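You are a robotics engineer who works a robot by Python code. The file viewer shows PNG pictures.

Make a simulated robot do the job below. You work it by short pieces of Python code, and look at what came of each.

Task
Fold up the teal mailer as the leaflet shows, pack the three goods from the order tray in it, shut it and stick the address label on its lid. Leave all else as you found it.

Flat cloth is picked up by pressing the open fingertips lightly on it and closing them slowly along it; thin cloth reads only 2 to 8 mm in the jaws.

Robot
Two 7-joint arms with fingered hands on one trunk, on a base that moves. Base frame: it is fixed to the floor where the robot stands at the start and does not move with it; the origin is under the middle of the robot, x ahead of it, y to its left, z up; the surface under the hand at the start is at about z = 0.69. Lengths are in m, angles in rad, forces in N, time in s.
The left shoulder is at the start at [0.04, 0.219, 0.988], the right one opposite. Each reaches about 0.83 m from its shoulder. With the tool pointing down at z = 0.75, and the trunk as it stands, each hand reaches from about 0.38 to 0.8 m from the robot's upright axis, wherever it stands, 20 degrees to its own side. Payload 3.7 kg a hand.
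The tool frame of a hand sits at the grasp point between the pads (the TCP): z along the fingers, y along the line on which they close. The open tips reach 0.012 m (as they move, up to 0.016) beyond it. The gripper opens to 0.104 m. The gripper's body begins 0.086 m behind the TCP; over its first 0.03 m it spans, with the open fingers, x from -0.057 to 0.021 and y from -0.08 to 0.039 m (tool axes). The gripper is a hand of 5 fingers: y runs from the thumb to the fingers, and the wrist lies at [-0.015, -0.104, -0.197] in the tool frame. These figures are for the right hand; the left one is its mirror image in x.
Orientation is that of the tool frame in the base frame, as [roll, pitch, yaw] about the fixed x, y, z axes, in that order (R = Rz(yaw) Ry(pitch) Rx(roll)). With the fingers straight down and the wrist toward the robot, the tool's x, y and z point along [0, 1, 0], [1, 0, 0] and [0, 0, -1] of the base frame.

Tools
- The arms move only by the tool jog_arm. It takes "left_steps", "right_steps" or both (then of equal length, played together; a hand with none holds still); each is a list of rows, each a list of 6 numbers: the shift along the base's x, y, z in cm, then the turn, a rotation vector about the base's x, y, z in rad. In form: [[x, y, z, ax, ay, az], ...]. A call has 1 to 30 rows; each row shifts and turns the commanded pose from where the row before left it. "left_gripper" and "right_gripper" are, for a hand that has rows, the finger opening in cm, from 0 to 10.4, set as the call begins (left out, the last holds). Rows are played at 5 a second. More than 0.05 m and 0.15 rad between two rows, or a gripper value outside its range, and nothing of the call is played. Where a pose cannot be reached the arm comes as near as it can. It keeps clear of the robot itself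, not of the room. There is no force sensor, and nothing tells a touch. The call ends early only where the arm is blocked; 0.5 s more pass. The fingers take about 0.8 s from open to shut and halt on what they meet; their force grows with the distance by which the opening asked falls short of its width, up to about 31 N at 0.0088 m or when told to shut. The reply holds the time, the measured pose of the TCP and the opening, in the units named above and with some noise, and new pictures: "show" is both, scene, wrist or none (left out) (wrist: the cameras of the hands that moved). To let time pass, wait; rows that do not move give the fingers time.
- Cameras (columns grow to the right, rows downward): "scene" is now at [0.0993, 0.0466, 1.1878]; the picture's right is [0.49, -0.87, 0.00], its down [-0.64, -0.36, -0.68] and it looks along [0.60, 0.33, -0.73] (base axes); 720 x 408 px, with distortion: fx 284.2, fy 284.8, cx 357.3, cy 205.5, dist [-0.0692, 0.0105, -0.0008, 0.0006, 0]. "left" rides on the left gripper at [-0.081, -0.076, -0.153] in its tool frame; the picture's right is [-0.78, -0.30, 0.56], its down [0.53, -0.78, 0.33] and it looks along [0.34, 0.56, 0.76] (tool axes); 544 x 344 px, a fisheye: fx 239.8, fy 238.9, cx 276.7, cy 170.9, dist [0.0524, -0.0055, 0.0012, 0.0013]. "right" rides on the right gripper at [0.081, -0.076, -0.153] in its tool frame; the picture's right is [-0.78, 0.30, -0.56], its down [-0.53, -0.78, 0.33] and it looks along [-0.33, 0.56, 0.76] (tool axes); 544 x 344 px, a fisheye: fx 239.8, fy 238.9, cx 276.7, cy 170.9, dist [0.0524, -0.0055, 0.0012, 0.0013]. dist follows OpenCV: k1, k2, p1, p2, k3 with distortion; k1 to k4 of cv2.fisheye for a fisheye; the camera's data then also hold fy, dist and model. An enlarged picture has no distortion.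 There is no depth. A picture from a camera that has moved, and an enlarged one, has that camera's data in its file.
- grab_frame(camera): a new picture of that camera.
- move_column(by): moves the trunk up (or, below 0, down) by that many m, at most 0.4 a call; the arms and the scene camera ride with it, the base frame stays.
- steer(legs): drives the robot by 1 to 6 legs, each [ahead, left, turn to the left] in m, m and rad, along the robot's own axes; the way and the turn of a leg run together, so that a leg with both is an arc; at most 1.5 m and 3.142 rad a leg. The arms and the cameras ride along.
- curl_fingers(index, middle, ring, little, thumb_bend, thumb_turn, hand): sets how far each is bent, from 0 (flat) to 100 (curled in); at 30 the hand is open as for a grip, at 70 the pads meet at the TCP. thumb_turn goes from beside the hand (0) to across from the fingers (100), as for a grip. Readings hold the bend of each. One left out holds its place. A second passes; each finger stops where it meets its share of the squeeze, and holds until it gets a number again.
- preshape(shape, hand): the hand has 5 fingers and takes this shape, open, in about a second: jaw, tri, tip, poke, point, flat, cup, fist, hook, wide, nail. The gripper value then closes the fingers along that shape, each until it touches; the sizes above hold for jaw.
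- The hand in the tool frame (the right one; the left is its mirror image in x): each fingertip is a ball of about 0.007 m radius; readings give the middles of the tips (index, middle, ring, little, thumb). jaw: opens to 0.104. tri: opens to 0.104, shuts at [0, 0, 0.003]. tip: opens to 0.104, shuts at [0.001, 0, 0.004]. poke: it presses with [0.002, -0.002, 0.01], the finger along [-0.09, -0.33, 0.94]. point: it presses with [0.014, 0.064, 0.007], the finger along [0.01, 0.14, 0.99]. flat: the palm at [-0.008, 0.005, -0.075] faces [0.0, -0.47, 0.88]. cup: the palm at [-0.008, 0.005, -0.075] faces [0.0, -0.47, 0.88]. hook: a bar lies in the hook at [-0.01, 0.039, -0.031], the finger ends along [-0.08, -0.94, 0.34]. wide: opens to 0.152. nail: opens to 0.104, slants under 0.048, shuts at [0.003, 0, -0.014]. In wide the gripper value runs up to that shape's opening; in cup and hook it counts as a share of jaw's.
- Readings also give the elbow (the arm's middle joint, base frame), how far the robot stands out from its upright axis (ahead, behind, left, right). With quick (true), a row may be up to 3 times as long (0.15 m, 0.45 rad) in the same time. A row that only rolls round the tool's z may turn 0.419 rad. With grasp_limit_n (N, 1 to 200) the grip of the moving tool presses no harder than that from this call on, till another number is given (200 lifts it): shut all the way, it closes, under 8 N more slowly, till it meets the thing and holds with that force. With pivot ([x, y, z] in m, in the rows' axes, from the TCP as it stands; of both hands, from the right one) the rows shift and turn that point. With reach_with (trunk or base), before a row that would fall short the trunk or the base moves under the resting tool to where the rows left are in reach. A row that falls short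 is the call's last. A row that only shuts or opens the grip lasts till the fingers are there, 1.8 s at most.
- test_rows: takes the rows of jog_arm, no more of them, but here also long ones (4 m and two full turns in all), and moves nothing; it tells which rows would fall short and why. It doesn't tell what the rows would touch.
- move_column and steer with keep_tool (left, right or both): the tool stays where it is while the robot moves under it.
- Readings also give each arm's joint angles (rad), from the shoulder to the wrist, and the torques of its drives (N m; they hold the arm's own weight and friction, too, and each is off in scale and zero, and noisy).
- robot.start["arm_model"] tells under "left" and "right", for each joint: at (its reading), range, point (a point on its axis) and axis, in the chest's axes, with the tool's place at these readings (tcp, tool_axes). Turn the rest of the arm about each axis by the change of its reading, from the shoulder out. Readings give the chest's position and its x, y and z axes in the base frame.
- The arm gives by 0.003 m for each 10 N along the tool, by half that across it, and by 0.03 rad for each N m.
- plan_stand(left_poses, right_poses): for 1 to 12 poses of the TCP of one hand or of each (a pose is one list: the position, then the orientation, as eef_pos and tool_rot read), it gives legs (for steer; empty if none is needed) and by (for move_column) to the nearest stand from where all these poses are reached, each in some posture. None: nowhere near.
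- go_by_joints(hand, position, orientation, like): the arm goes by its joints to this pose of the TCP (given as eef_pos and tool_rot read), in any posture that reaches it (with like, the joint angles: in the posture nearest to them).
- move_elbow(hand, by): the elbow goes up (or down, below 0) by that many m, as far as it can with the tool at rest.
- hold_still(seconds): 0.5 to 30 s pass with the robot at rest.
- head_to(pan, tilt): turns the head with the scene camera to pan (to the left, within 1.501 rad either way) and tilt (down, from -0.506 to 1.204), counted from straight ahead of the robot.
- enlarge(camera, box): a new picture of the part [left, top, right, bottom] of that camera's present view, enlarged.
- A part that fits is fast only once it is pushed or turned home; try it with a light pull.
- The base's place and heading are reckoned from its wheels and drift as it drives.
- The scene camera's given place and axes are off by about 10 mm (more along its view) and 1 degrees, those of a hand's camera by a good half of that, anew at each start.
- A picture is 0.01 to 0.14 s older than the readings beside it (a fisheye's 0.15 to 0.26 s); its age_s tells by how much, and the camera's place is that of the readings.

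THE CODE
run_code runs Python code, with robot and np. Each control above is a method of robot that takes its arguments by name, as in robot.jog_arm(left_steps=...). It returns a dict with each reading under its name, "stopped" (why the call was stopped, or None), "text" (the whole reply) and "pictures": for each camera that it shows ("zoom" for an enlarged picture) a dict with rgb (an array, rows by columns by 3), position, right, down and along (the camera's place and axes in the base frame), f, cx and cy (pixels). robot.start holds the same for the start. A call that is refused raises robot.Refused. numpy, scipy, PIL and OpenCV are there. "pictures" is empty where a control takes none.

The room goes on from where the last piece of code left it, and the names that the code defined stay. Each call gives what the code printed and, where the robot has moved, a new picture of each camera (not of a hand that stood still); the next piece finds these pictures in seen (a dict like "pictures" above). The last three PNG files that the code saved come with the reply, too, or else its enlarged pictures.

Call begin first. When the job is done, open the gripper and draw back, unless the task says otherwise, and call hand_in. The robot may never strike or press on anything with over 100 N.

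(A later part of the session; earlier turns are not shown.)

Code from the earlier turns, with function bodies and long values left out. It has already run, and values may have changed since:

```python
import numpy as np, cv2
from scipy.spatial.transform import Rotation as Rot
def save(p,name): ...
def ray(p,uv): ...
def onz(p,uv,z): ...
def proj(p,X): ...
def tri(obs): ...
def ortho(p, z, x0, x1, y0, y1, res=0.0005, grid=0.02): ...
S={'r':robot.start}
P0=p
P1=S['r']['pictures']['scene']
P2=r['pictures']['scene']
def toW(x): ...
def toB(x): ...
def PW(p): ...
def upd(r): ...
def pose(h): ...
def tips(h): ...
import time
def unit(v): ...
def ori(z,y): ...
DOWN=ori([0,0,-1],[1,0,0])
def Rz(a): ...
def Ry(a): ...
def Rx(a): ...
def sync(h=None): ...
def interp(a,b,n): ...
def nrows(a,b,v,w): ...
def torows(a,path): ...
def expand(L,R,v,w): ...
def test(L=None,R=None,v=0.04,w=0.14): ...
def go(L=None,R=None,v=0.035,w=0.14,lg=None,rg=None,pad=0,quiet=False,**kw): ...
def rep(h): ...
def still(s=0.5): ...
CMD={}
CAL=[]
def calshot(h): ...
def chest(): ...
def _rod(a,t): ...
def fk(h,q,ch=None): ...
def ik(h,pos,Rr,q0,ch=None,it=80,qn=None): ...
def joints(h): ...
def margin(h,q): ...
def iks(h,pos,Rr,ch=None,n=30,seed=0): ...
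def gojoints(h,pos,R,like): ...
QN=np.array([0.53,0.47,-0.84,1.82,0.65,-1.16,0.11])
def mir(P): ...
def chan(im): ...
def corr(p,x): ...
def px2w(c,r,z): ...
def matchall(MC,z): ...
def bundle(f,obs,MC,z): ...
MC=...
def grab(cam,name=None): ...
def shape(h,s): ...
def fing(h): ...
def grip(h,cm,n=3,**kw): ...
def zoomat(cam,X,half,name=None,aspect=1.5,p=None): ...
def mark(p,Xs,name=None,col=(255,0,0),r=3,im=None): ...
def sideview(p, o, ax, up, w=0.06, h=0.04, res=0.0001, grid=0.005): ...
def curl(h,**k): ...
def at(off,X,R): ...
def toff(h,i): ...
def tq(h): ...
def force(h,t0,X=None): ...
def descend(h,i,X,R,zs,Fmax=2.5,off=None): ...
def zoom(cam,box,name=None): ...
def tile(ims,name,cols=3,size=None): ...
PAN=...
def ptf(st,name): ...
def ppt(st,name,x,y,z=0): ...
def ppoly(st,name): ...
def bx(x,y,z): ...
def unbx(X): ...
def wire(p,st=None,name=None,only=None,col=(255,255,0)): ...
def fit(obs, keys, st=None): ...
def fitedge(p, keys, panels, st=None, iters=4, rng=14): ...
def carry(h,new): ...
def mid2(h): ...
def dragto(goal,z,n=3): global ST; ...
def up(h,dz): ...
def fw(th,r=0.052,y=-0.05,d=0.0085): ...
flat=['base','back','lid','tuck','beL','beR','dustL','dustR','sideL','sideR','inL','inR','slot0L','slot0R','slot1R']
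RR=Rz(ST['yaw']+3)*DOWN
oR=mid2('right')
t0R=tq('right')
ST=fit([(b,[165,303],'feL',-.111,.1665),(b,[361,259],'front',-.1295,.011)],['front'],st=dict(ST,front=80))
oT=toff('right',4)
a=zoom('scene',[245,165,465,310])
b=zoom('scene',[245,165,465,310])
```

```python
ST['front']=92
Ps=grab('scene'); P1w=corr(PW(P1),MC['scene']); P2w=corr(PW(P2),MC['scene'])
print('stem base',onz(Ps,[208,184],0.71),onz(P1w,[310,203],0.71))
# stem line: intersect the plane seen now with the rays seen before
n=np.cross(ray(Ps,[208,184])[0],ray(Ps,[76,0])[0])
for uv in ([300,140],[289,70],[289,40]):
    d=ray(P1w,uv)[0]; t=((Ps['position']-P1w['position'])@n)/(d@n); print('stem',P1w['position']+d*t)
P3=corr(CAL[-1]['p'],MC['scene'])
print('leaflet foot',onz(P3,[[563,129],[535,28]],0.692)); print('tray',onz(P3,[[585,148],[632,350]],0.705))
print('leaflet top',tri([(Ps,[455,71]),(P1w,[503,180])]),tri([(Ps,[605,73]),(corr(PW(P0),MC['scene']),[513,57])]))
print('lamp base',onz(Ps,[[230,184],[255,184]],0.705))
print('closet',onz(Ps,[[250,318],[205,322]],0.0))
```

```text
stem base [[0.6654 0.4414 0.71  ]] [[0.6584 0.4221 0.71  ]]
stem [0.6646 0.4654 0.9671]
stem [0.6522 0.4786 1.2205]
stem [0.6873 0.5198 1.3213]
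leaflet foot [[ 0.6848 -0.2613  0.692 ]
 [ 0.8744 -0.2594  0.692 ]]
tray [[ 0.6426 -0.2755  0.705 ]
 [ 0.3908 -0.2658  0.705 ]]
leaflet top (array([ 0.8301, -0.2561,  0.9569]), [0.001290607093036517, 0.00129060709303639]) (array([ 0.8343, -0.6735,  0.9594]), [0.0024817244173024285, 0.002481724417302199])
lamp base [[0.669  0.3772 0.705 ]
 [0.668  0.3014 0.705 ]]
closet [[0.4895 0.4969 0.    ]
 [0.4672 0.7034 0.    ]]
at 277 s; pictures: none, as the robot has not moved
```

```python
lib6='''
from scipy.spatial import ConvexHull
MCP=np.array([[0.012,0.034,-0.073],[-0.008,0.036,-0.073],[-0.026,0.034,-0.075],[-0.043,0.028,-0.080]])
FL=np.array([[.040,.026,.018],[.042,.027,.018],[.040,.026,.018],[.033,.022,.017]])
def fchain(i,tip):
    m=MCP[i]; L=FL[i]; d=np.array(tip)-m; D=np.hypot(d[1],d[2]); a=np.linspace(0,2.0,60)
    ex=L[0]+L[1]*np.cos(a)+L[2]*np.cos(1.8*a); ey=L[1]*np.sin(a)+L[2]*np.sin(1.8*a); k=np.argmin(np.abs(np.hypot(ex,ey)-D))
    b=np.arctan2(d[2],d[1])-np.arctan2(ey[k],ex[k]); P=[m]
    for l,t in zip(L,(b,b+a[k],b+1.8*a[k])): P.append(P[-1]+[d[0]*l/L.sum(),l*np.cos(t),l*np.sin(t)])
    P[-1]=np.array(tip); return np.array(P)
def tchain(tip):
    c=np.array([0.008,-0.03,-0.098]); L=np.array([.045,.034,.022]); d=np.array(tip)-c; D=np.linalg.norm(d); u=d/D
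    w=np.array([0.0,1,-0.3])-u*(u@[0.0,1,-0.3]); w=unit(w); a=np.linspace(0,1.6,60)
    ex=L[0]+L[1]*np.cos(0.5*a)+L[2]*np.cos(1.5*a); ey=L[1]*np.sin(0.5*a)+L[2]*np.sin(1.5*a); k=np.argmin(np.abs(np.hypot(ex,ey)-D)); b=-np.arctan2(ey[k],ex[k]); P=[c]
    for l,t in zip(L,(b,b+0.5*a[k],b+1.5*a[k])): P.append(P[-1]+l*(np.cos(t)*u+np.sin(t)*w))
    P[-1]=np.array(tip); return np.array(P)
def handmodel(h,T=None):
    T=np.array(S['r'][h+'_fingertips'] if T is None else T,float).copy(); sg=1 if h=='right' else -1; T[:,0]*=sg; out=[]
    def seg(a,b,r0,r1,nm,n):
        for t in np.linspace(0,1,n): out.append((a+(b-a)*t,r0+(r1-r0)*t,nm))
    for i,nm in enumerate(('index','middle','ring','little')):
        P=fchain(i,T[i]); seg(P[0],P[1],.010,.009,nm,4); seg(P[1],P[2],.009,.008,nm,3); out.append(((P[2]+P[3])/2,.0075,nm+'tip')); out.append((P[3],.0075,nm+'tip'))
    P=tchain(T[4]); seg(P[0],P[1],.017,.014,'thumb',4); seg(P[1],P[2],.011,.0095,'thumb',4); out.append(((P[2]+P[3])/2,.008,'thumbtip')); out.append((P[3],.0075,'thumbtip'))
    for x in (0.004,-0.018,-0.040): seg(np.array([x,0.020,-0.084]),np.array([x*0.7-0.005,-0.048,-0.118]),.016,.026,'palm',5)
    w=np.array([-0.015,-0.104,-0.197]); a=np.array([0,.6,.8]); seg(w+0.07*a,w,.036,.045,'wrist',4)
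    cam=np.array([0.085,-0.083,-0.162]); out.append((cam,.024,'cam')); seg(cam,w+0.04*a,.012,.012,'cam',5)
    C=np.array([o[0] for o in out]); C[:,0]*=sg
    return C,np.array([o[1] for o in out]),np.array([o[2] for o in out])
_H={n:np.array(PAN[n][3])[ConvexHull(np.array(PAN[n][3])).vertices] for n in PAN if not n.startswith('slot')}
def dpanel(C,R,t,n):
    Lc=(C-t)@R; P=_H[n]; A=P; E=np.roll(P,-1,0)-P; d=Lc[:,None,:2]-A[None]
    ins=((E[None,:,0]*d[...,1]-E[None,:,1]*d[...,0])>=0).all(1); s=np.clip((d*E).sum(2)/(E*E).sum(1),0,1)
    e=np.linalg.norm(d-s[...,None]*E,axis=2).min(1); e[ins]=0
    return np.hypot(e,Lc[:,2])-0.001
OBS={'table':([0.35,-0.95,0.66],[0.98,0.5,0.692]),'tray':([0.39,-0.54,0.69],[0.645,-0.266,0.708]),'goods':([0.42,-0.51,0.69],[0.62,-0.275,0.738]),
 'label':([0.44,-0.68,0.69],[0.61,-0.55,0.765]),'lampbase':([0.59,0.30,0.69],[0.75,0.46,0.712]),'stem':([0.645,0.41,0.69],[0.685,0.49,1.33]),'closet':([0.46,0.49,0],[1,1.5,2]),'cover':([0.38,-1.0,0.69],[0.9,-0.69,0.93])}
def dbox(C,lo,hi):
    d=np.maximum(np.array(lo)-C,C-np.array(hi)); return np.linalg.norm(np.maximum(d,0),axis=1)+np.minimum(d.max(1),0)
def dleaf(C):
    a=np.array([0.68,0.692]); b=np.array([0.83,0.96]); q=C[:,[0,2]]-a; s=np.clip(q@(b-a)/((b-a)@(b-a)),0,1)
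    return np.hypot(np.linalg.norm(q-s[:,None]*(b-a),axis=1),np.maximum(0,np.maximum(C[:,1]+0.255,-0.68-C[:,1])))-0.004
def panels(st): 
    return {n:(lambda Rt:(Rt[0].as_matrix(),Rt[1]))(ptf(st,n)) for n in _H}
def spheres(h,P,hm,q=None):
    C=P[1].apply(hm[0])+P[0]; r=hm[1]; nm=hm[2]
    if q is not None:
        pts=fk(h,q)[2]; A=np.linspace(pts[5],pts[3],7)[1:]; C=np.vstack([C,A]); r=np.r_[r,[.036,.036,.038,.04,.045,.05]]; nm=np.r_[nm,['arm']*6]
    return C,r,nm
def clear(h,P,hm=None,st=None,q=None,ignore=(),other=None,pn=None,top=5):
    C,r,nm=spheres(h,P,hm or handmodel(h),q); pn=pn or panels(st or ST); D={}
    for n,(R,t) in pn.items(): D[n]=dpanel(C,R,t,n)-r
    for n,(lo,hi) in OBS.items(): D[n]=dbox(C,lo,hi)-r
    D['leaflet']=dleaf(C)-r
    if other is not None: D['otherhand']=(np.linalg.norm(C[:,None]-other[0][None],axis=2)-other[1][None]).min(1)-r
    out=[]
    for n,d in D.items():
        d=d.copy()
        for part,obj in ignore:
            if obj=='*' or obj==n: d[np.char.startswith(nm,part)]=9
        k=d.argmin(); out.append((round(float(d[k])*1000,1),str(nm[k]),n))
    return sorted(out)[:top]
def cur(h): return spheres(h,pose(h),handmodel(h),joints(h))
def drawhand(p,sp,im=None):
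    im=np.ascontiguousarray(p['rgb'].copy()) if im is None else im; C,r,nm=sp; z=(C-p['position'])@p['along']
    for (u,v),rr,zz in zip(proj(p,C),r,z):
        if zz>0.03: cv2.circle(im,(int(u),int(v)),int(rr*p['f']/zz),(255,80,80),1,cv2.LINE_AA)
    return im
'''
open('lib6.py','w').write(lib6); exec(lib6)
a=zoom('scene',[200,130,500,300]); im=drawhand(a,cur('left')); save(drawhand(a,cur('right'),im),'a.png')
b=zoom('right',[120,0,330,140]); save(drawhand(b,cur('left')),'b.png')
print(clear('left',pose('left'))); print(clear('right',pose('right'),other=cur('left')))
```

```text
[(2.2, 'middletip', 'base'), (3.9, 'middletip', 'table'), (17.9, 'thumbtip', 'sideL'), (18.1, 'ringtip', 'back'), (51.8, 'thumbtip', 'beL')]
[(51.7, 'indextip', 'front'), (61.0, 'indextip', 'otherhand'), (62.1, 'ringtip', 'feR'), (106.9, 'indextip', 'base'), (108.6, 'indextip', 'table')]
at 277 s; pictures: a.png, b.png
```

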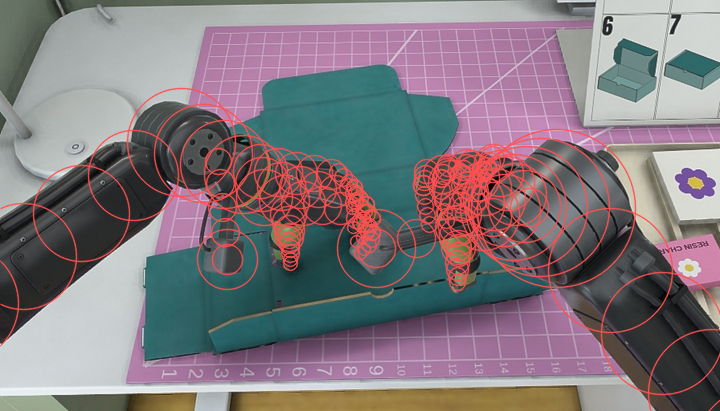

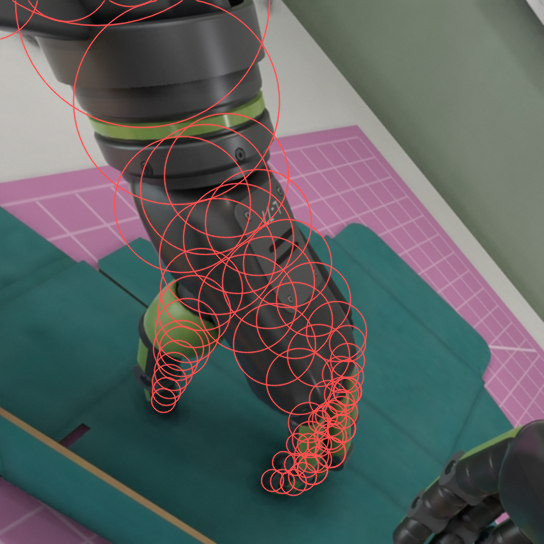

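```python
lib6=lib6.replace("L=np.array([.045,.034,.022])","L=np.array([.048,.038,.026])"); open('lib6.py','w').write(lib6); exec(lib6)
lib7='''
def spheres(h,P,hm,q=None,ch=None):
    C=P[1].apply(hm[0])+P[0]; r=hm[1]; nm=hm[2]
    if q is not None:
        pts=fk(h,q,ch or CH.get('ch'))[2]; A=np.linspace(pts[5],pts[3],7)[1:]; C=np.vstack([C,A]); r=np.r_[r,[.036,.036,.038,.04,.045,.05]]; nm=np.r_[nm,['arm']*6]
    return C,r,nm
CH={}
def OR(h,yaw,pitch,roll):
    # yaw: inward, pitch: fingers forward, roll: little-finger side down / fingers pointing inward
    s=1 if h=='right' else -1
    return Rz(s*yaw)*Ry(-pitch)*Rx(s*roll)*DOWN
def search(h,hm,off,steps,x0,ignore=(),other=None,n=250,sig=25,cap=12,seed=0,extra=None,show=True,q0=None):
    # steps: list of (contact point, state); one orientation for all
    rs=np.random.RandomState(seed); pn=[panels(s) for _,s in steps]; ch=CH.get('ch') or chest(); qq=[np.array(QN if q0 is None else q0)]
    def ev(x,best=-1e9):
        R=OR(h,*x); c=min(clear(h,at(off,X,R),hm,pn=p,ignore=ignore,other=other,top=1)[0][0] for (X,_),p in zip(steps,pn)); sc=min(c,cap)+0.05*min(c,40)+(extra(R) if extra else 0)
        if sc<best: return sc,None
        mg=9
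        for (X,_),p in ([(steps[0],pn[0]),(steps[-1],pn[-1])] if len(steps)>1 else [(steps[0],pn[0])]):
            q,e=ik(h,*at(off,X,R),qq[0],ch,it=45,qn=QN); m=margin(h,q); m[3]=min(m[3],q[3]-0.35); mg=min(mg,m.min()-e*30)
            c=min(c,clear(h,at(off,X,R),hm,pn=p,q=q,ignore=ignore,other=other,top=1)[0][0])
        return min(c,cap)+0.05*min(c,40)+(extra(R) if extra else 0)-40*max(0,0.3-mg),(c,mg,q)
    x=np.array(x0,float); b,info=ev(x)
    for k in range(n):
        y=x+rs.randn(3)*sig*(1-k/n)**1.5; s,i=ev(y,b)
        if i is not None and s>b: x,b,info=y,s,i
    if show:
        print('angles',np.round(x),'clear',info[0],'margin',round(info[1],2),'q',np.round(info[2],2))
        for (X,_),p in zip(steps,pn): print('   ',clear(h,at(off,X,OR(h,*x)),hm,pn=p,ignore=ignore,other=other,top=3))
    return x
'''
open('lib7.py','w').write(lib7); exec(lib7)
TP_point=[[-0.0151,0.0633,0.0003],[0.0089,-0.0073,-0.0586],[0.0247,-0.0103,-0.0632],[0.0368,-0.009,-0.0668],[-0.0376,0.0412,-0.0464]]
TP_pad=[[-0.0073,0.0704,-0.0022],[0.0107,0.0729,0.002],[0.0286,0.0739,-0.0057],[0.0493,0.0711,-0.0303],[-0.0376,0.0412,-0.0464]]
TP_padopen=[[-0.0073,0.0704,-0.0022],[0.0107,0.0729,0.002],[0.0286,0.0739,-0.0057],[0.0368,-0.009,-0.0668],[-0.0686,-0.0715,-0.0255]]
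TP_nail=[[-0.0058,-0.0093,-0.0394],[0.0093,-0.0074,-0.0569],[0.0239,-0.0099,-0.0609],[0.036,-0.0087,-0.0672],[-0.0018,-0.0234,-0.015]]
c,Rc=chest(); CH['ch']=(c+[0.06,0,-0.03],Rc)
s0=dict(x=0.445,y=0.0,yaw=0,front=92,dustL=12,lid=-3)
t=time.time()
for nm,TP,i,ig in (('pad',TP_pad,1,[('middletip','back'),('indextip','back'),('ringtip','back'),('indextip','lid')]),('nail',TP_nail,4,[('thumbtip','back')])):
    hm=handmodel('left',TP)
    for angs in ((35,50),(50,75),(75,102)):
        steps=[(ppt(dict(s0,back=a),'back',0.118,0.09,-0.0085),dict(s0,back=a)) for a in angs]
        print(nm,angs); search('left',hm,np.array(TP[i]),steps,[45,20,45],ignore=ig,n=200,sig=35)
print(time.time()-t)
```

```text
pad (35, 50)
angles [ 89. -58. -54.] clear -4.8 margin 0.42 q [ 0.99  0.54 -1.46  2.    0.33 -1.59 -0.88]
    [(-4.5, 'middle', 'back'), (-4.3, 'ringtip', 'lid'), (-3.2, 'indextip', 'beL')]
    [(-4.8, 'indextip', 'beL'), (-4.8, 'ringtip', 'lid'), (-2.6, 'middle', 'back')]
pad (50, 75)
angles [44. 32. 47.] clear -4.3 margin 0.49 q [ 0.26  0.3  -0.    1.18  1.73 -1.51 -1.  ]
    [(-4.3, 'middle', 'back'), (-3.9, 'middle', 'beL'), (-3.1, 'middle', 'dustL')]
    [(-4.3, 'index', 'dustL'), (0.7, 'middle', 'back'), (1.0, 'middle', 'beL')]
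pad (75, 102)
angles [35. 17. 46.] clear -3.3 margin 0.77 q [ 0.05  0.45 -0.09  1.65  1.61 -1.23 -0.51]
    [(-3.3, 'index', 'dustL'), (-2.8, 'index', 'lid'), (0.5, 'middle', 'back')]
    [(-3.3, 'index', 'dustL'), (-2.8, 'index', 'lid'), (6.1, 'middle', 'back')]
nail (35, 50)
angles [-14. -16.  47.] clear -4.3 margin 0.69 q [ 0.26  0.29 -0.3   1.64  0.68 -1.04  0.89]
    [(-4.3, 'little', 'table'), (-4.0, 'ringtip', 'beL'), (-3.1, 'palm', 'dustL')]
    [(-4.2, 'palm', 'dustL'), (-1.7, 'ringtip', 'beL'), (5.4, 'thumbtip', 'lid')]
nail (50, 75)
angles [149.  -7. -56.] clear -0.3 margin 0.3 q [ 0.45  0.42 -0.44  1.45  1.55 -1.47 -2.63]
    [(-0.3, 'thumb', 'beL'), (-0.2, 'thumb', 'dustL'), (5.3, 'index', 'back')]
    [(-0.3, 'thumb', 'dustL'), (3.7, 'thumb', 'beL'), (5.4, 'thumbtip', 'lid')]
nail (75, 102)
angles [ 2. 22. 63.] clear 2.8 margin 0.54 q [ 0.02  0.16 -0.02  1.59  1.55 -0.83 -0.44]
    [(2.8, 'palm', 'beL'), (2.9, 'thumb', 'back'), (5.1, 'indextip', 'dustL')]
    [(2.8, 'thumb', 'dustL'), (3.8, 'thumbtip', 'lid'), (4.5, 'palm', 'beL')]
15.459457397460938
at 277 s; pictures: none, as the robot has not moved
```

```python
CH.clear()
go(L=up('left',0.03),v=0.008); go(L=(bx(0.06,0.14,0.10),CMD['left'][1]))
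RR=Rz(ST['yaw'])*DOWN
grip('right',4.0)
go(R=(bx(-0.0655,-0.04,0.09),RR)); go(R=(bx(-0.0655,-0.04,0.045),RR),v=0.012)
grip('right',0.0,n=4,grasp_limit_n=20)
new=dict(x=0.448,y=0.01,yaw=0.0)
go(R=carry('right',new),v=0.008,w=0.03); ST.update(new)
b=zoom('scene',[245,150,465,310]); ST=fitedge(b,['x','y','yaw'],flat,rng=20); wire(b,name='a.png')
```

```text
left pos [0.4835 0.0633 0.7229] err mm [0.8 0.  1.9] rot err [0.003 0.001 0.001] open 0.0599
left pos [0.5133 0.1582 0.7931] err mm [ 2.3 -0.9  0.4] rot err [0.001 0.002 0.001] open 0.0602
right jaw open 0.0385 bend [54.0, 54.0, 55.0, 54.0, 56.0, 100.0] tips [[0.0062, 0.0272, 0.0044], [-0.011, 0.0269, 0.0037], [-0.027, 0.0271, 0.001], [-0.0425, 0.0301, -0.0118], [0.0, -0.0267, 0.0023]]
right pos [ 0.4223 -0.0412  0.7841] err mm [-0.1  0.4  1.4] rot err [0.    0.003 0.   ] open 0.0385
right pos [ 0.4206 -0.0437  0.74  ] err mm [-1.7 -2.1  2.3] rot err [0.    0.004 0.002] open 0.0385
right jaw open 0.0003 bend [70.0, 71.0, 71.0, 71.0, 70.0, 100.0] tips [[0.0022, 0.0055, 0.0045], [-0.0091, 0.0053, 0.004], [-0.0267, 0.0025, 0.001], [-0.0428, 0.0006, -0.0115], [0.0012, -0.0059, 0.0041]]
right pos [ 0.3828 -0.0319  0.738 ] err mm [ 0.3 -1.9  0.3] rot err [ 0.003 -0.004  0.001] open 0.0003
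{'x': 0.4651, 'y': -0.0062, 'yaw': 4.7} n 83 med px 1.42
at 287 s; pictures: scene, right, left, a.png
```

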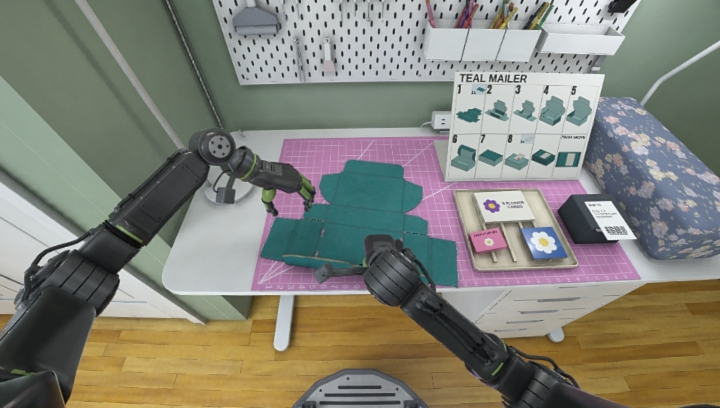

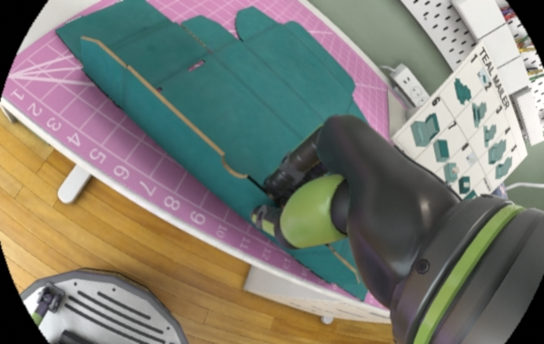

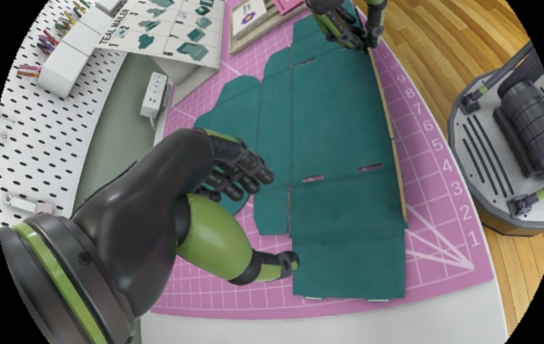

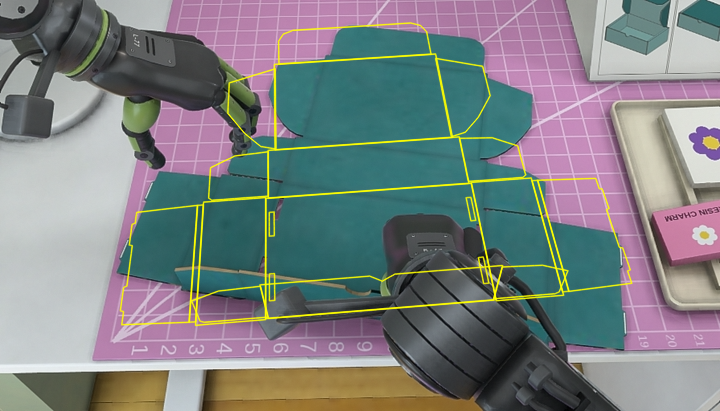

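```python
ST=fit([(b,[622,349],'inR',-.061,-.239),(b,[118,273],'inL',-.061,.239),(b,[158,171],'inL',.061,.239),(b,[532,94],'dustR',.233,-.1505)],['x','y','yaw'],st=dict(x=0.45,y=0,yaw=-7,front=92))
ST=fitedge(b,['x','y','yaw'],flat,rng=12)
new=dict(x=0.448,y=0.01,yaw=0.0)
go(R=carry('right',new),v=0.008,w=0.03); ST.update(new)
b=zoom('scene',[245,150,465,310]); ST=fitedge(b,['x','y','yaw'],flat,rng=20); wire(b,name='a.png')
print([unbx(t) for t in tips('right')])
```

```text
{'x': 0.4584, 'y': -0.0026, 'yaw': -9.5} res mm [2.  2.1 0.6 0.7]
{'x': 0.4579, 'y': -0.0025, 'yaw': -9.5} n 241 med px 0.49
right pos [ 0.3756 -0.0299  0.7396] err mm [-2.5 -0.3  1.9] rot err [ 0.001 -0.004  0.004] open 0.0003
{'x': 0.4497, 'y': 0.0043, 'yaw': -5.6} n 233 med px 0.5
[array([-0.0642, -0.0383,  0.043 ]), array([-0.0632, -0.0503,  0.0429]), array([-0.0627, -0.0674,  0.0481]), array([-0.0584, -0.0824,  0.0584]), array([-0.076 , -0.0428,  0.0442])]
at 289 s; pictures: scene, right, a.png
```

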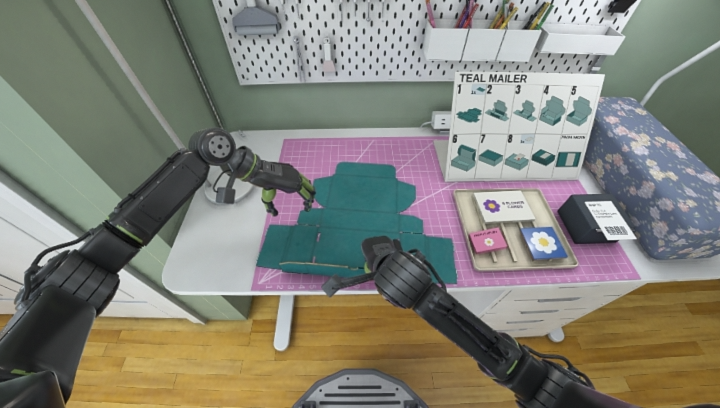

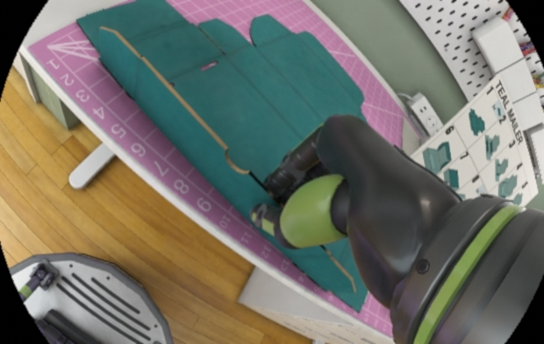

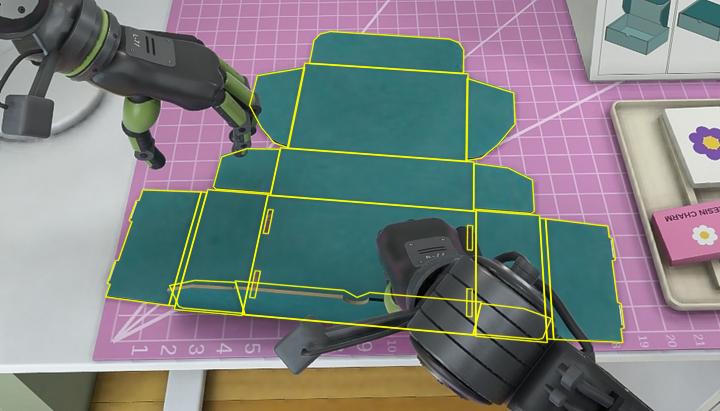

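```python
curl('right',ring=55,little=50)
b=zoom('scene',[245,150,465,310]); ST=fitedge(b,['x','y','yaw'],flat,rng=30,iters=6)
new=dict(x=0.448,y=0.01,yaw=0.0)
go(R=carry('right',new),v=0.008,w=0.03); ST.update(new)
b=zoom('scene',[245,150,465,310]); ST=fitedge(b,['x','y','yaw'],flat,rng=25,iters=6); wire(b,name='a.png')
print([unbx(t) for t in tips('right')], (CMD['right'][1]*DOWN.inv()).as_euler('xyz',degrees=True))
```

```text
right fingers open 0.0003 bend [69.0, 71.0, 59.0, 59.0, 70.0, 100.0] tips [[0.0021, 0.0073, 0.004], [-0.0113, 0.0046, 0.0039], [-0.0291, 0.02, 0.0016], [-0.0437, 0.0221, -0.0098], [0.0, -0.0059, 0.0027]]
{'x': 0.4476, 'y': 0.0045, 'yaw': -4.1} n 225 med px 0.5
right pos [ 0.3815 -0.0308  0.7378] err mm [ 0.3 -1.9  0.1] rot err [ 0.    -0.001 -0.002] open 0.0003
{'x': 0.4488, 'y': 0.0063, 'yaw': -3.7} n 223 med px 0.5
[array([-0.0579, -0.0368,  0.0417]), array([-0.0571, -0.0508,  0.0412]), array([-0.0354, -0.063 ,  0.0422]), array([-0.0297, -0.076 ,  0.055 ]), array([-0.069 , -0.0435,  0.0425])] [ 0.      0.     13.5861]
at 291 s; pictures: scene, right, a.png
```

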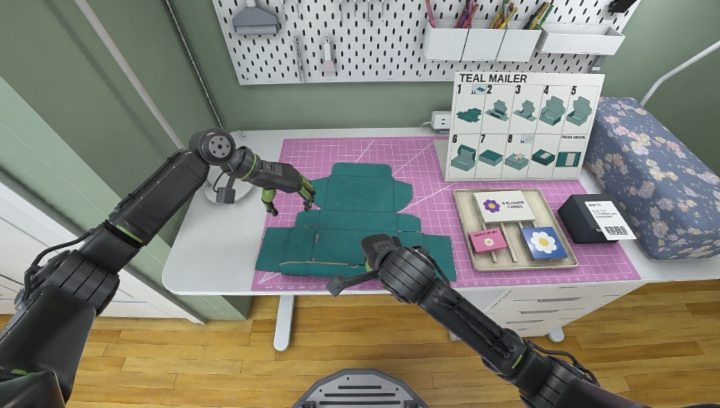

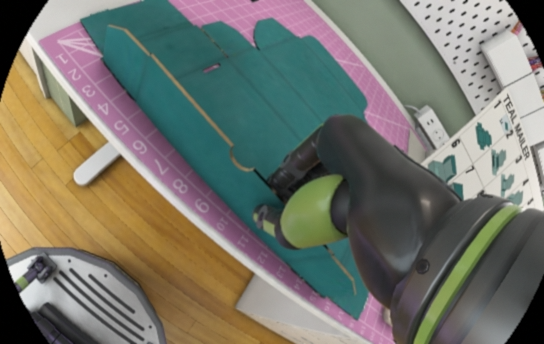

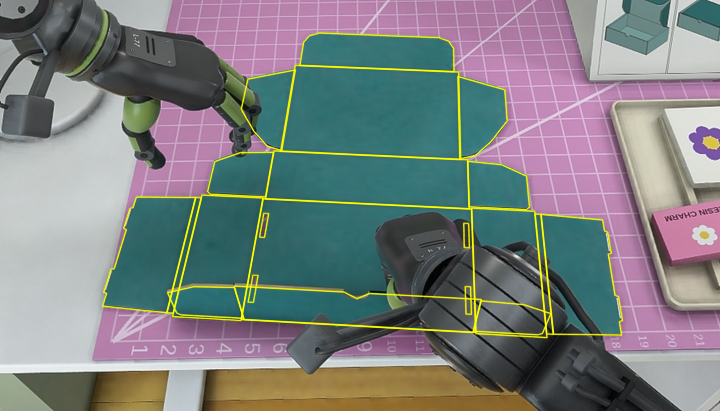

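```python
ST['front']=93
RH=Rz(ST['yaw']-85)*DOWN; X=bx(0.092,0.045,0)
PL=(np.array([X[0],X[1],0.707]),RH); q,e=ik('left',*PL,joints('left'),qn=QN); print(q,e)
P0R=CMD['right']; hinge=bx(0.0665,0,0); axis=Rz(ST['yaw']).apply([0,1,0])
def liftpose(a,frac=0.6):
    Q=Rot.from_rotvec(axis*np.radians(a)); return (hinge+Q.apply(P0R[0]-hinge),Rot.from_rotvec(axis*np.radians(a*frac))*P0R[1])
oth=spheres('left',PL,handmodel('left'),q)
for a in (0,20,35,42):
    P=liftpose(a); qq,e=ik('right',*P,joints('right')); print(a,np.round(qq,2),round(e,4),[c for c in clear('right',P,q=qq,other=oth,top=30) if c[2]=='otherhand'])
    # left hand against the tilted front part
    Q=Rot.from_rotvec(axis*np.radians(a)); pn=panels(ST); pn={n:(Q.as_matrix()@R,hinge+Q.apply(t-hinge)) for n,(R,t) in pn.items() if n in ('base','front','feL','sideL','inL')}
    print('   ',clear('left',PL,q=q,pn=pn,top=3))
```

```text
[ 0.8376  0.1541 -0.6889  0.8927  1.19   -1.3025 -1.2352] 1.3452185261613182e-05
0 [ 0.26  0.29 -0.86  2.07 -0.01 -1.51  0.69] 0.0 [(99.5, 'ring', 'otherhand')]
    [(3.8, 'indextip', 'table'), (15.7, 'thumbtip', 'base'), (23.9, 'thumbtip', 'sideL')]
20 [ 0.44  0.2  -0.72  1.98  0.28 -1.75  0.61] 0.0 [(80.0, 'ring', 'otherhand')]
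    [(3.8, 'indextip', 'table'), (15.7, 'thumbtip', 'base'), (24.1, 'thumbtip', 'sideL')]
35 [ 0.59  0.13 -0.63  1.8   0.45 -1.87  0.57] 0.0001 [(64.4, 'index', 'otherhand')]
    [(3.8, 'indextip', 'table'), (15.7, 'thumbtip', 'base'), (24.4, 'thumbtip', 'sideL')]
42 [ 0.66  0.11 -0.59  1.69  0.51 -1.9   0.54] 0.0 [(57.0, 'index', 'otherhand')]
    [(3.8, 'indextip', 'table'), (15.7, 'thumbtip', 'base'), (21.2, 'cam', 'feL')]
at 291 s; pictures: none, as the robot has not moved
```

```python
go(L=(PL[0]+[0,0,0.04],RH)); go(L=(PL[0]+[0,0,0.005],RH),v=0.012); still(); t0L=tq('left')
for z in (0.701,0.696,0.692,0.688):
    go(L=([X[0],X[1],z],RH),v=0.004,quiet=True); F=force('left',t0L); print(z,np.round(F,1),np.round((pose('left')[0]-CMD['left'][0])*1000,1))
    if F[2]>17: break
print([unbx(t) for t in tips('left')])
t0R=tq('right')
go(R=[liftpose(a,0.45) for a in np.arange(3,22,3)],v=0.008); print(force('right',t0R))
a=grab('left'); a2=zoom('scene',[245,150,465,310]); tile([a,a2],'a.png')
```

```text
left pos [0.5464 0.0451 0.7479] err mm [ 2.9 -0.2  0.9] rot err [0.001 0.003 0.002] open 0.0602
left pos [0.5457 0.045  0.7119] err mm [ 2.2 -0.3 -0.1] rot err [0.002 0.001 0.002] open 0.0602
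0.701 [-2.1  1.9 10.8] [ 2.8 -2.8  7.2]
0.696 [-5.   3.6 19.9] [ 2.5 -3.1 12.2]
[array([0.0916, 0.0049, 0.0112]), array([0.1088, 0.0066, 0.0117]), array([0.1244, 0.0074, 0.0153]), array([0.1414, 0.0058, 0.0278]), array([0.0902, 0.0813, 0.0119])]
right pos [ 0.402  -0.0336  0.782 ] err mm [-4.  -3.1  0.1] rot err [-0.001  0.002 -0.002] open 0.0003
[-2.9094 -0.3554 -2.7241]
at 297 s; pictures: scene, right, left, a.png
```

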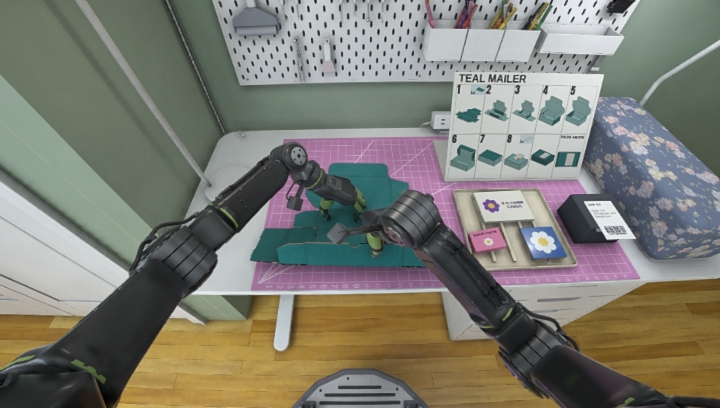

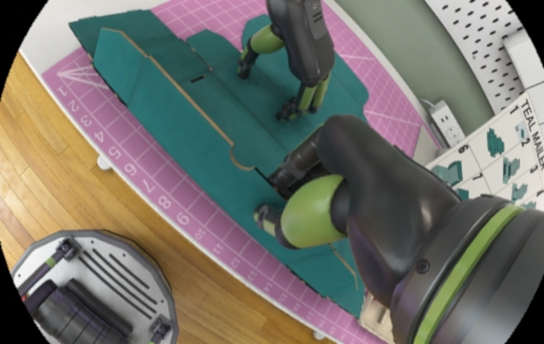

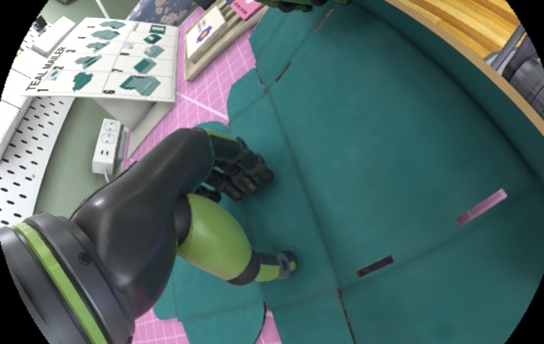

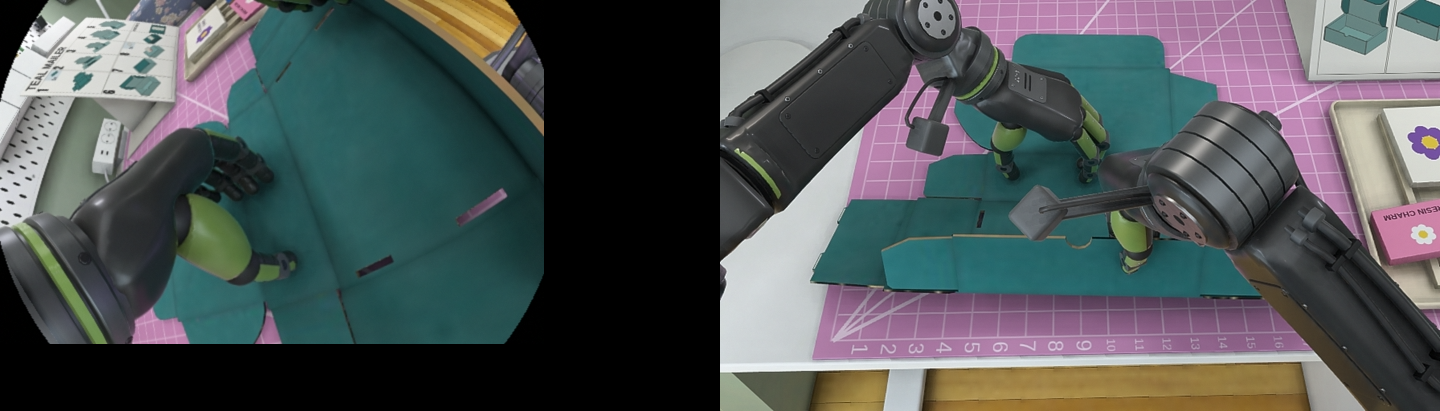

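```python
go(R=[liftpose(a,0.45) for a in np.arange(24,46,3)],v=0.006); print(force('right',t0R),joints('right'))
a=grab('left'); a2=zoom('scene',[245,150,465,310])
still(30); print(force('right',t0R)); b2=zoom('scene',[245,150,465,310]); tile([a2,b2],'a.png')
```

```text
right pos [ 0.448  -0.0353  0.8183] err mm [-3.4 -1.9  0.7] rot err [-0.002  0.006  0.004] open 0.0003
[-8.01    0.7148 -3.4301] [ 0.738  0.232 -0.749  1.751  0.616 -1.798  0.675]
[-5.3531  1.1183 -5.1936]
at 331 s; pictures: scene, right, a.png
```

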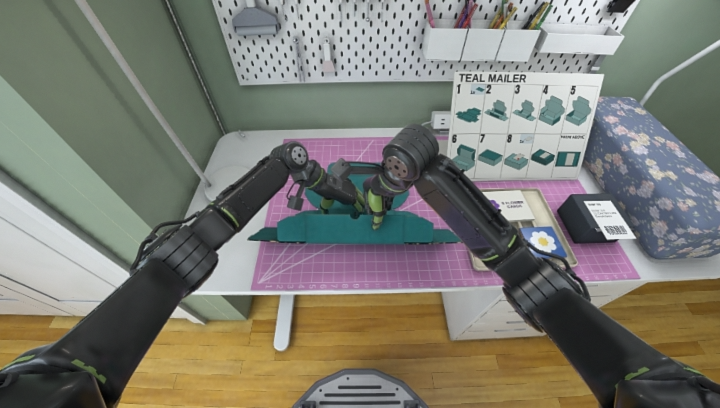

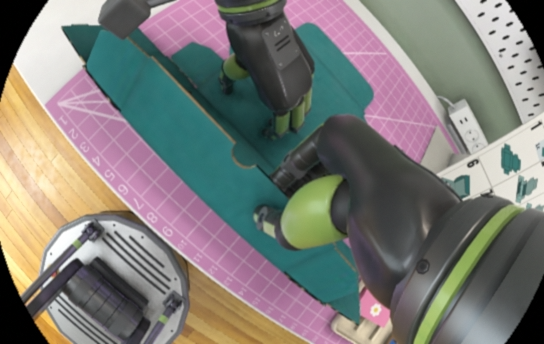

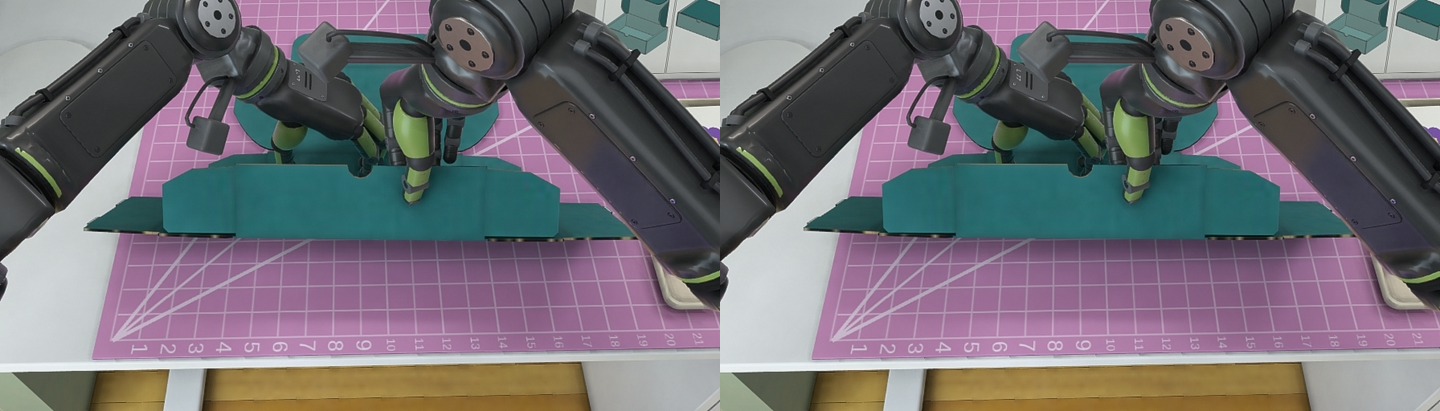

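```python
go(L=([X[0],X[1],0.725],RH),v=0.008)
go(L=[([X[0]+0.005,X[1]+0.03,0.82],RH),([X[0]-0.02,0.24,0.86],RH)],v=0.025)
go(R=[liftpose(a,0.45) for a in np.arange(42,-1,-3)],v=0.008); still(1)
b=zoom('scene',[245,130,465,310],'a.png')
```

```text
left pos [0.5442 0.0449 0.7238] err mm [ 0.8 -0.4 -1.2] rot err [ 0.003 -0.003  0.001] open 0.0609
left pos [0.5287 0.239  0.8567] err mm [ 5.2 -1.  -3.3] rot err [ 0.001 -0.003  0.001] open 0.0609
right pos [ 0.3811 -0.0304  0.7387] err mm [-0.1 -1.5  1. ] rot err [0.004 0.003 0.001] open 0.0003
at 339 s; pictures: scene, right, left, a.png
```

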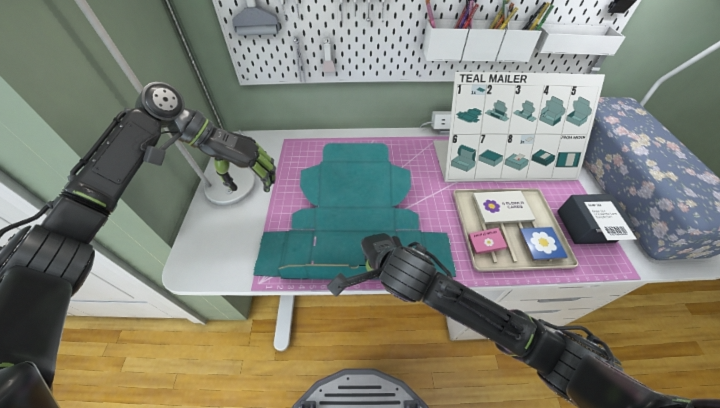

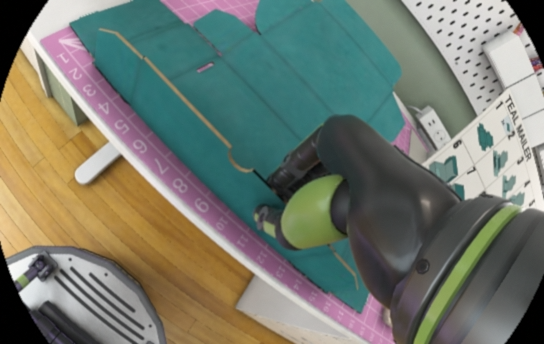

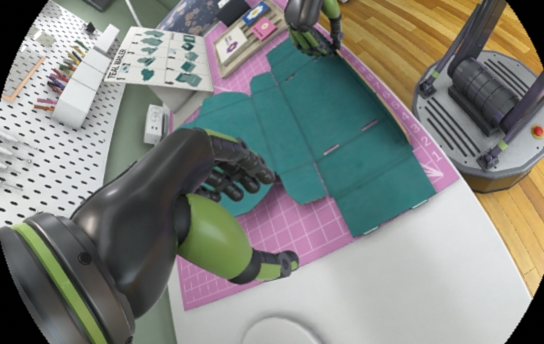

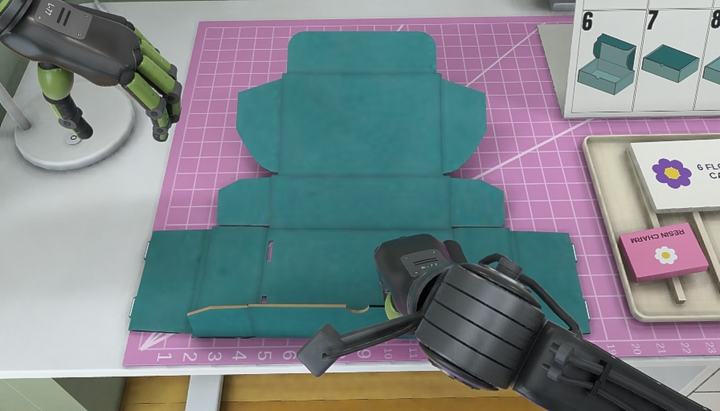

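```python
low=['base','sideL','sideR','inL','inR','slot0L','slot1L','slot1R']
ST=fit([(b,[128,331],'inL',-.061,.239),(b,[151,231],'inL',.061,.239),(b,[569,234],'inR',.061,-.239),(b,[590,334],'inR',-.061,-.239)],['x','y','yaw'])
ST=fit([(b,[238,92],'dustL',.233,.1505),(b,[486,94],'dustR',.233,-.1505),(b,[283,72],'lid',.2585,.0975),(b,[441,73],'lid',.2585,-.0975),(b,[219,189],'beL',.111,.1665),(b,[503,191],'beR',.111,-.1665),(b,[272,175],'back',.129,.105),(b,[452,176],'back',.129,-.105)],['back','lid'],st=dict(ST,back=20))
ST=fitedge(b,['x','y','yaw','back','lid','tuck'],flat,rng=8); wire(b,name='a.png')
```

```text
{'x': 0.4465, 'y': 0.0098, 'yaw': -0.7} res mm [0.7 1.8 1.1 0.3]
{'back': 27.0, 'lid': -3.7} res mm [0.8 1.8 1.9 0.4 1.6 0.4 1.3 2.7]
{'x': 0.4469, 'y': 0.0094, 'yaw': -0.7, 'back': 27.7, 'lid': -4.5, 'tuck': -1.3} n 220 med px 0.45
at 339 s; pictures: a.png
```

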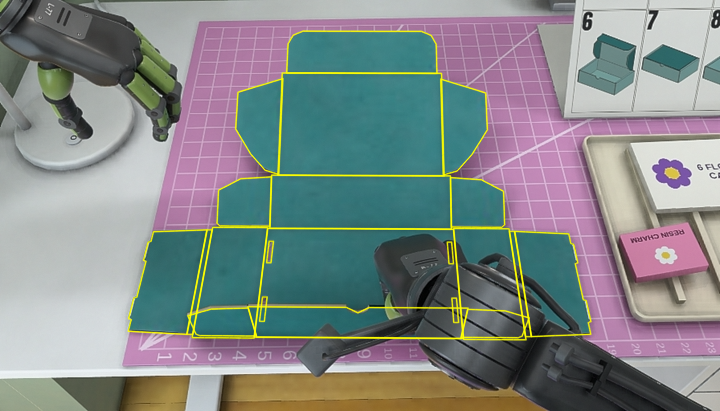

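```python
go(L=([0.50,0.22,0.86],OR('left',60,10,0)))
shape('left','flat'); TP_flat=S['r']['left_fingertips']
hm=handmodel('left',TP_flat)
PRh=(bx(-0.022,-0.01,0.0145),OR('right',80,0,0)); TRj=[[0.0063,0.0373,0.0037],[-0.0117,0.0371,0.0045],[-0.0266,0.0371,0.0005],[-0.0434,0.0402,-0.012],[0.0004,-0.0375,0.0023]]
q,e=ik('right',*PRh,joints('right'),qn=QN); oth=spheres('right',PRh,handmodel('right',TRj),q); print(q,e)
print(clear('right',PRh,handmodel('right',TRj),st=dict(ST,back=103),q=q))
ig=[('middletip','back'),('indextip','back'),('ringtip','back')]
for angs,x0 in (((28,40),[80,40,160]),((40,60),[70,30,120]),((60,80),[60,30,90]),((80,102),[50,20,70])):
    steps=[(ppt(dict(ST,back=a),'back',0.118,0.085,-0.0085),dict(ST,back=a)) for a in angs]
    print(angs); search('left',hm,np.array(TP_flat[1]),steps,x0,ignore=ig,n=400,sig=40,other=oth)
```

```text
left pos [0.5023 0.2174 0.859 ] err mm [ 2.3 -2.6 -1. ] rot err [ 0.003  0.001 -0.001] open 0.0609
left flat open 0.096 bend [3.0, 4.0, 2.0, 5.0, 73.0, 22.0] tips [[-0.011, 0.0941, -0.0219], [0.0112, 0.1006, -0.0142], [0.0318, 0.0951, -0.0209], [0.054, 0.073, -0.033], [-0.0468, 0.0528, -0.0462]]
[ 0.6091  0.3663 -0.9268  1.5855  1.0363 -1.1403 -0.5925] 1.6697732959150134e-06
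[(1.5, 'middletip', 'base'), (3.2, 'middletip', 'table'), (8.8, 'palm', 'lid'), (12.0, 'wrist', 'tuck'), (13.6, 'thumb', 'front')]
(28, 40)
angles [219. 287.  53.] clear -0.4 margin 0.49 q [ 1.24  0.23 -1.7   1.46  0.51 -1.52 -1.63]
    [(-0.4, 'indextip', 'beL'), (0.1, 'middle', 'back'), (2.2, 'littletip', 'lid')]
    [(-0.4, 'littletip', 'back'), (-0.4, 'littletip', 'lid'), (-0.1, 'indextip', 'beL')]
(40, 60)
angles [233. 205. 125.] clear -5.0 margin 0.59 q [ 0.68  0.59 -1.2   1.91  0.03 -1.41 -0.25]
    [(-5.0, 'ringtip', 'lid'), (0.5, 'middle', 'back'), (2.8, 'ringtip', 'dustL')]
    [(-5.0, 'ringtip', 'lid'), (0.6, 'middle', 'back'), (2.8, 'ringtip', 'dustL')]
(60, 80)
angles [   4.  -76. -160.] clear -2.5 margin 0.31 q [ 1.13  0.39 -1.86  1.86 -0.06 -1.7  -1.1 ]
    [(-2.5, 'indextip', 'beL'), (-0.3, 'ringtip', 'lid'), (0.6, 'middle', 'back')]
    [(-2.5, 'ringtip', 'lid'), (-1.7, 'indextip', 'beL'), (-1.6, 'little', 'otherhand')]
(80, 102)
angles [ 112.  -66. -156.] clear -0.2 margin 0.32 q [ 0.65  0.33 -0.21  0.88  1.71 -1.65  1.66]
    [(-0.2, 'middle', 'back'), (-0.2, 'middle', 'dustL'), (0.4, 'middle', 'beL')]
    [(-0.2, 'ring', 'beL'), (1.3, 'ring', 'dustL'), (1.4, 'ring', 'back')]
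at 342 s; pictures: scene, left
```

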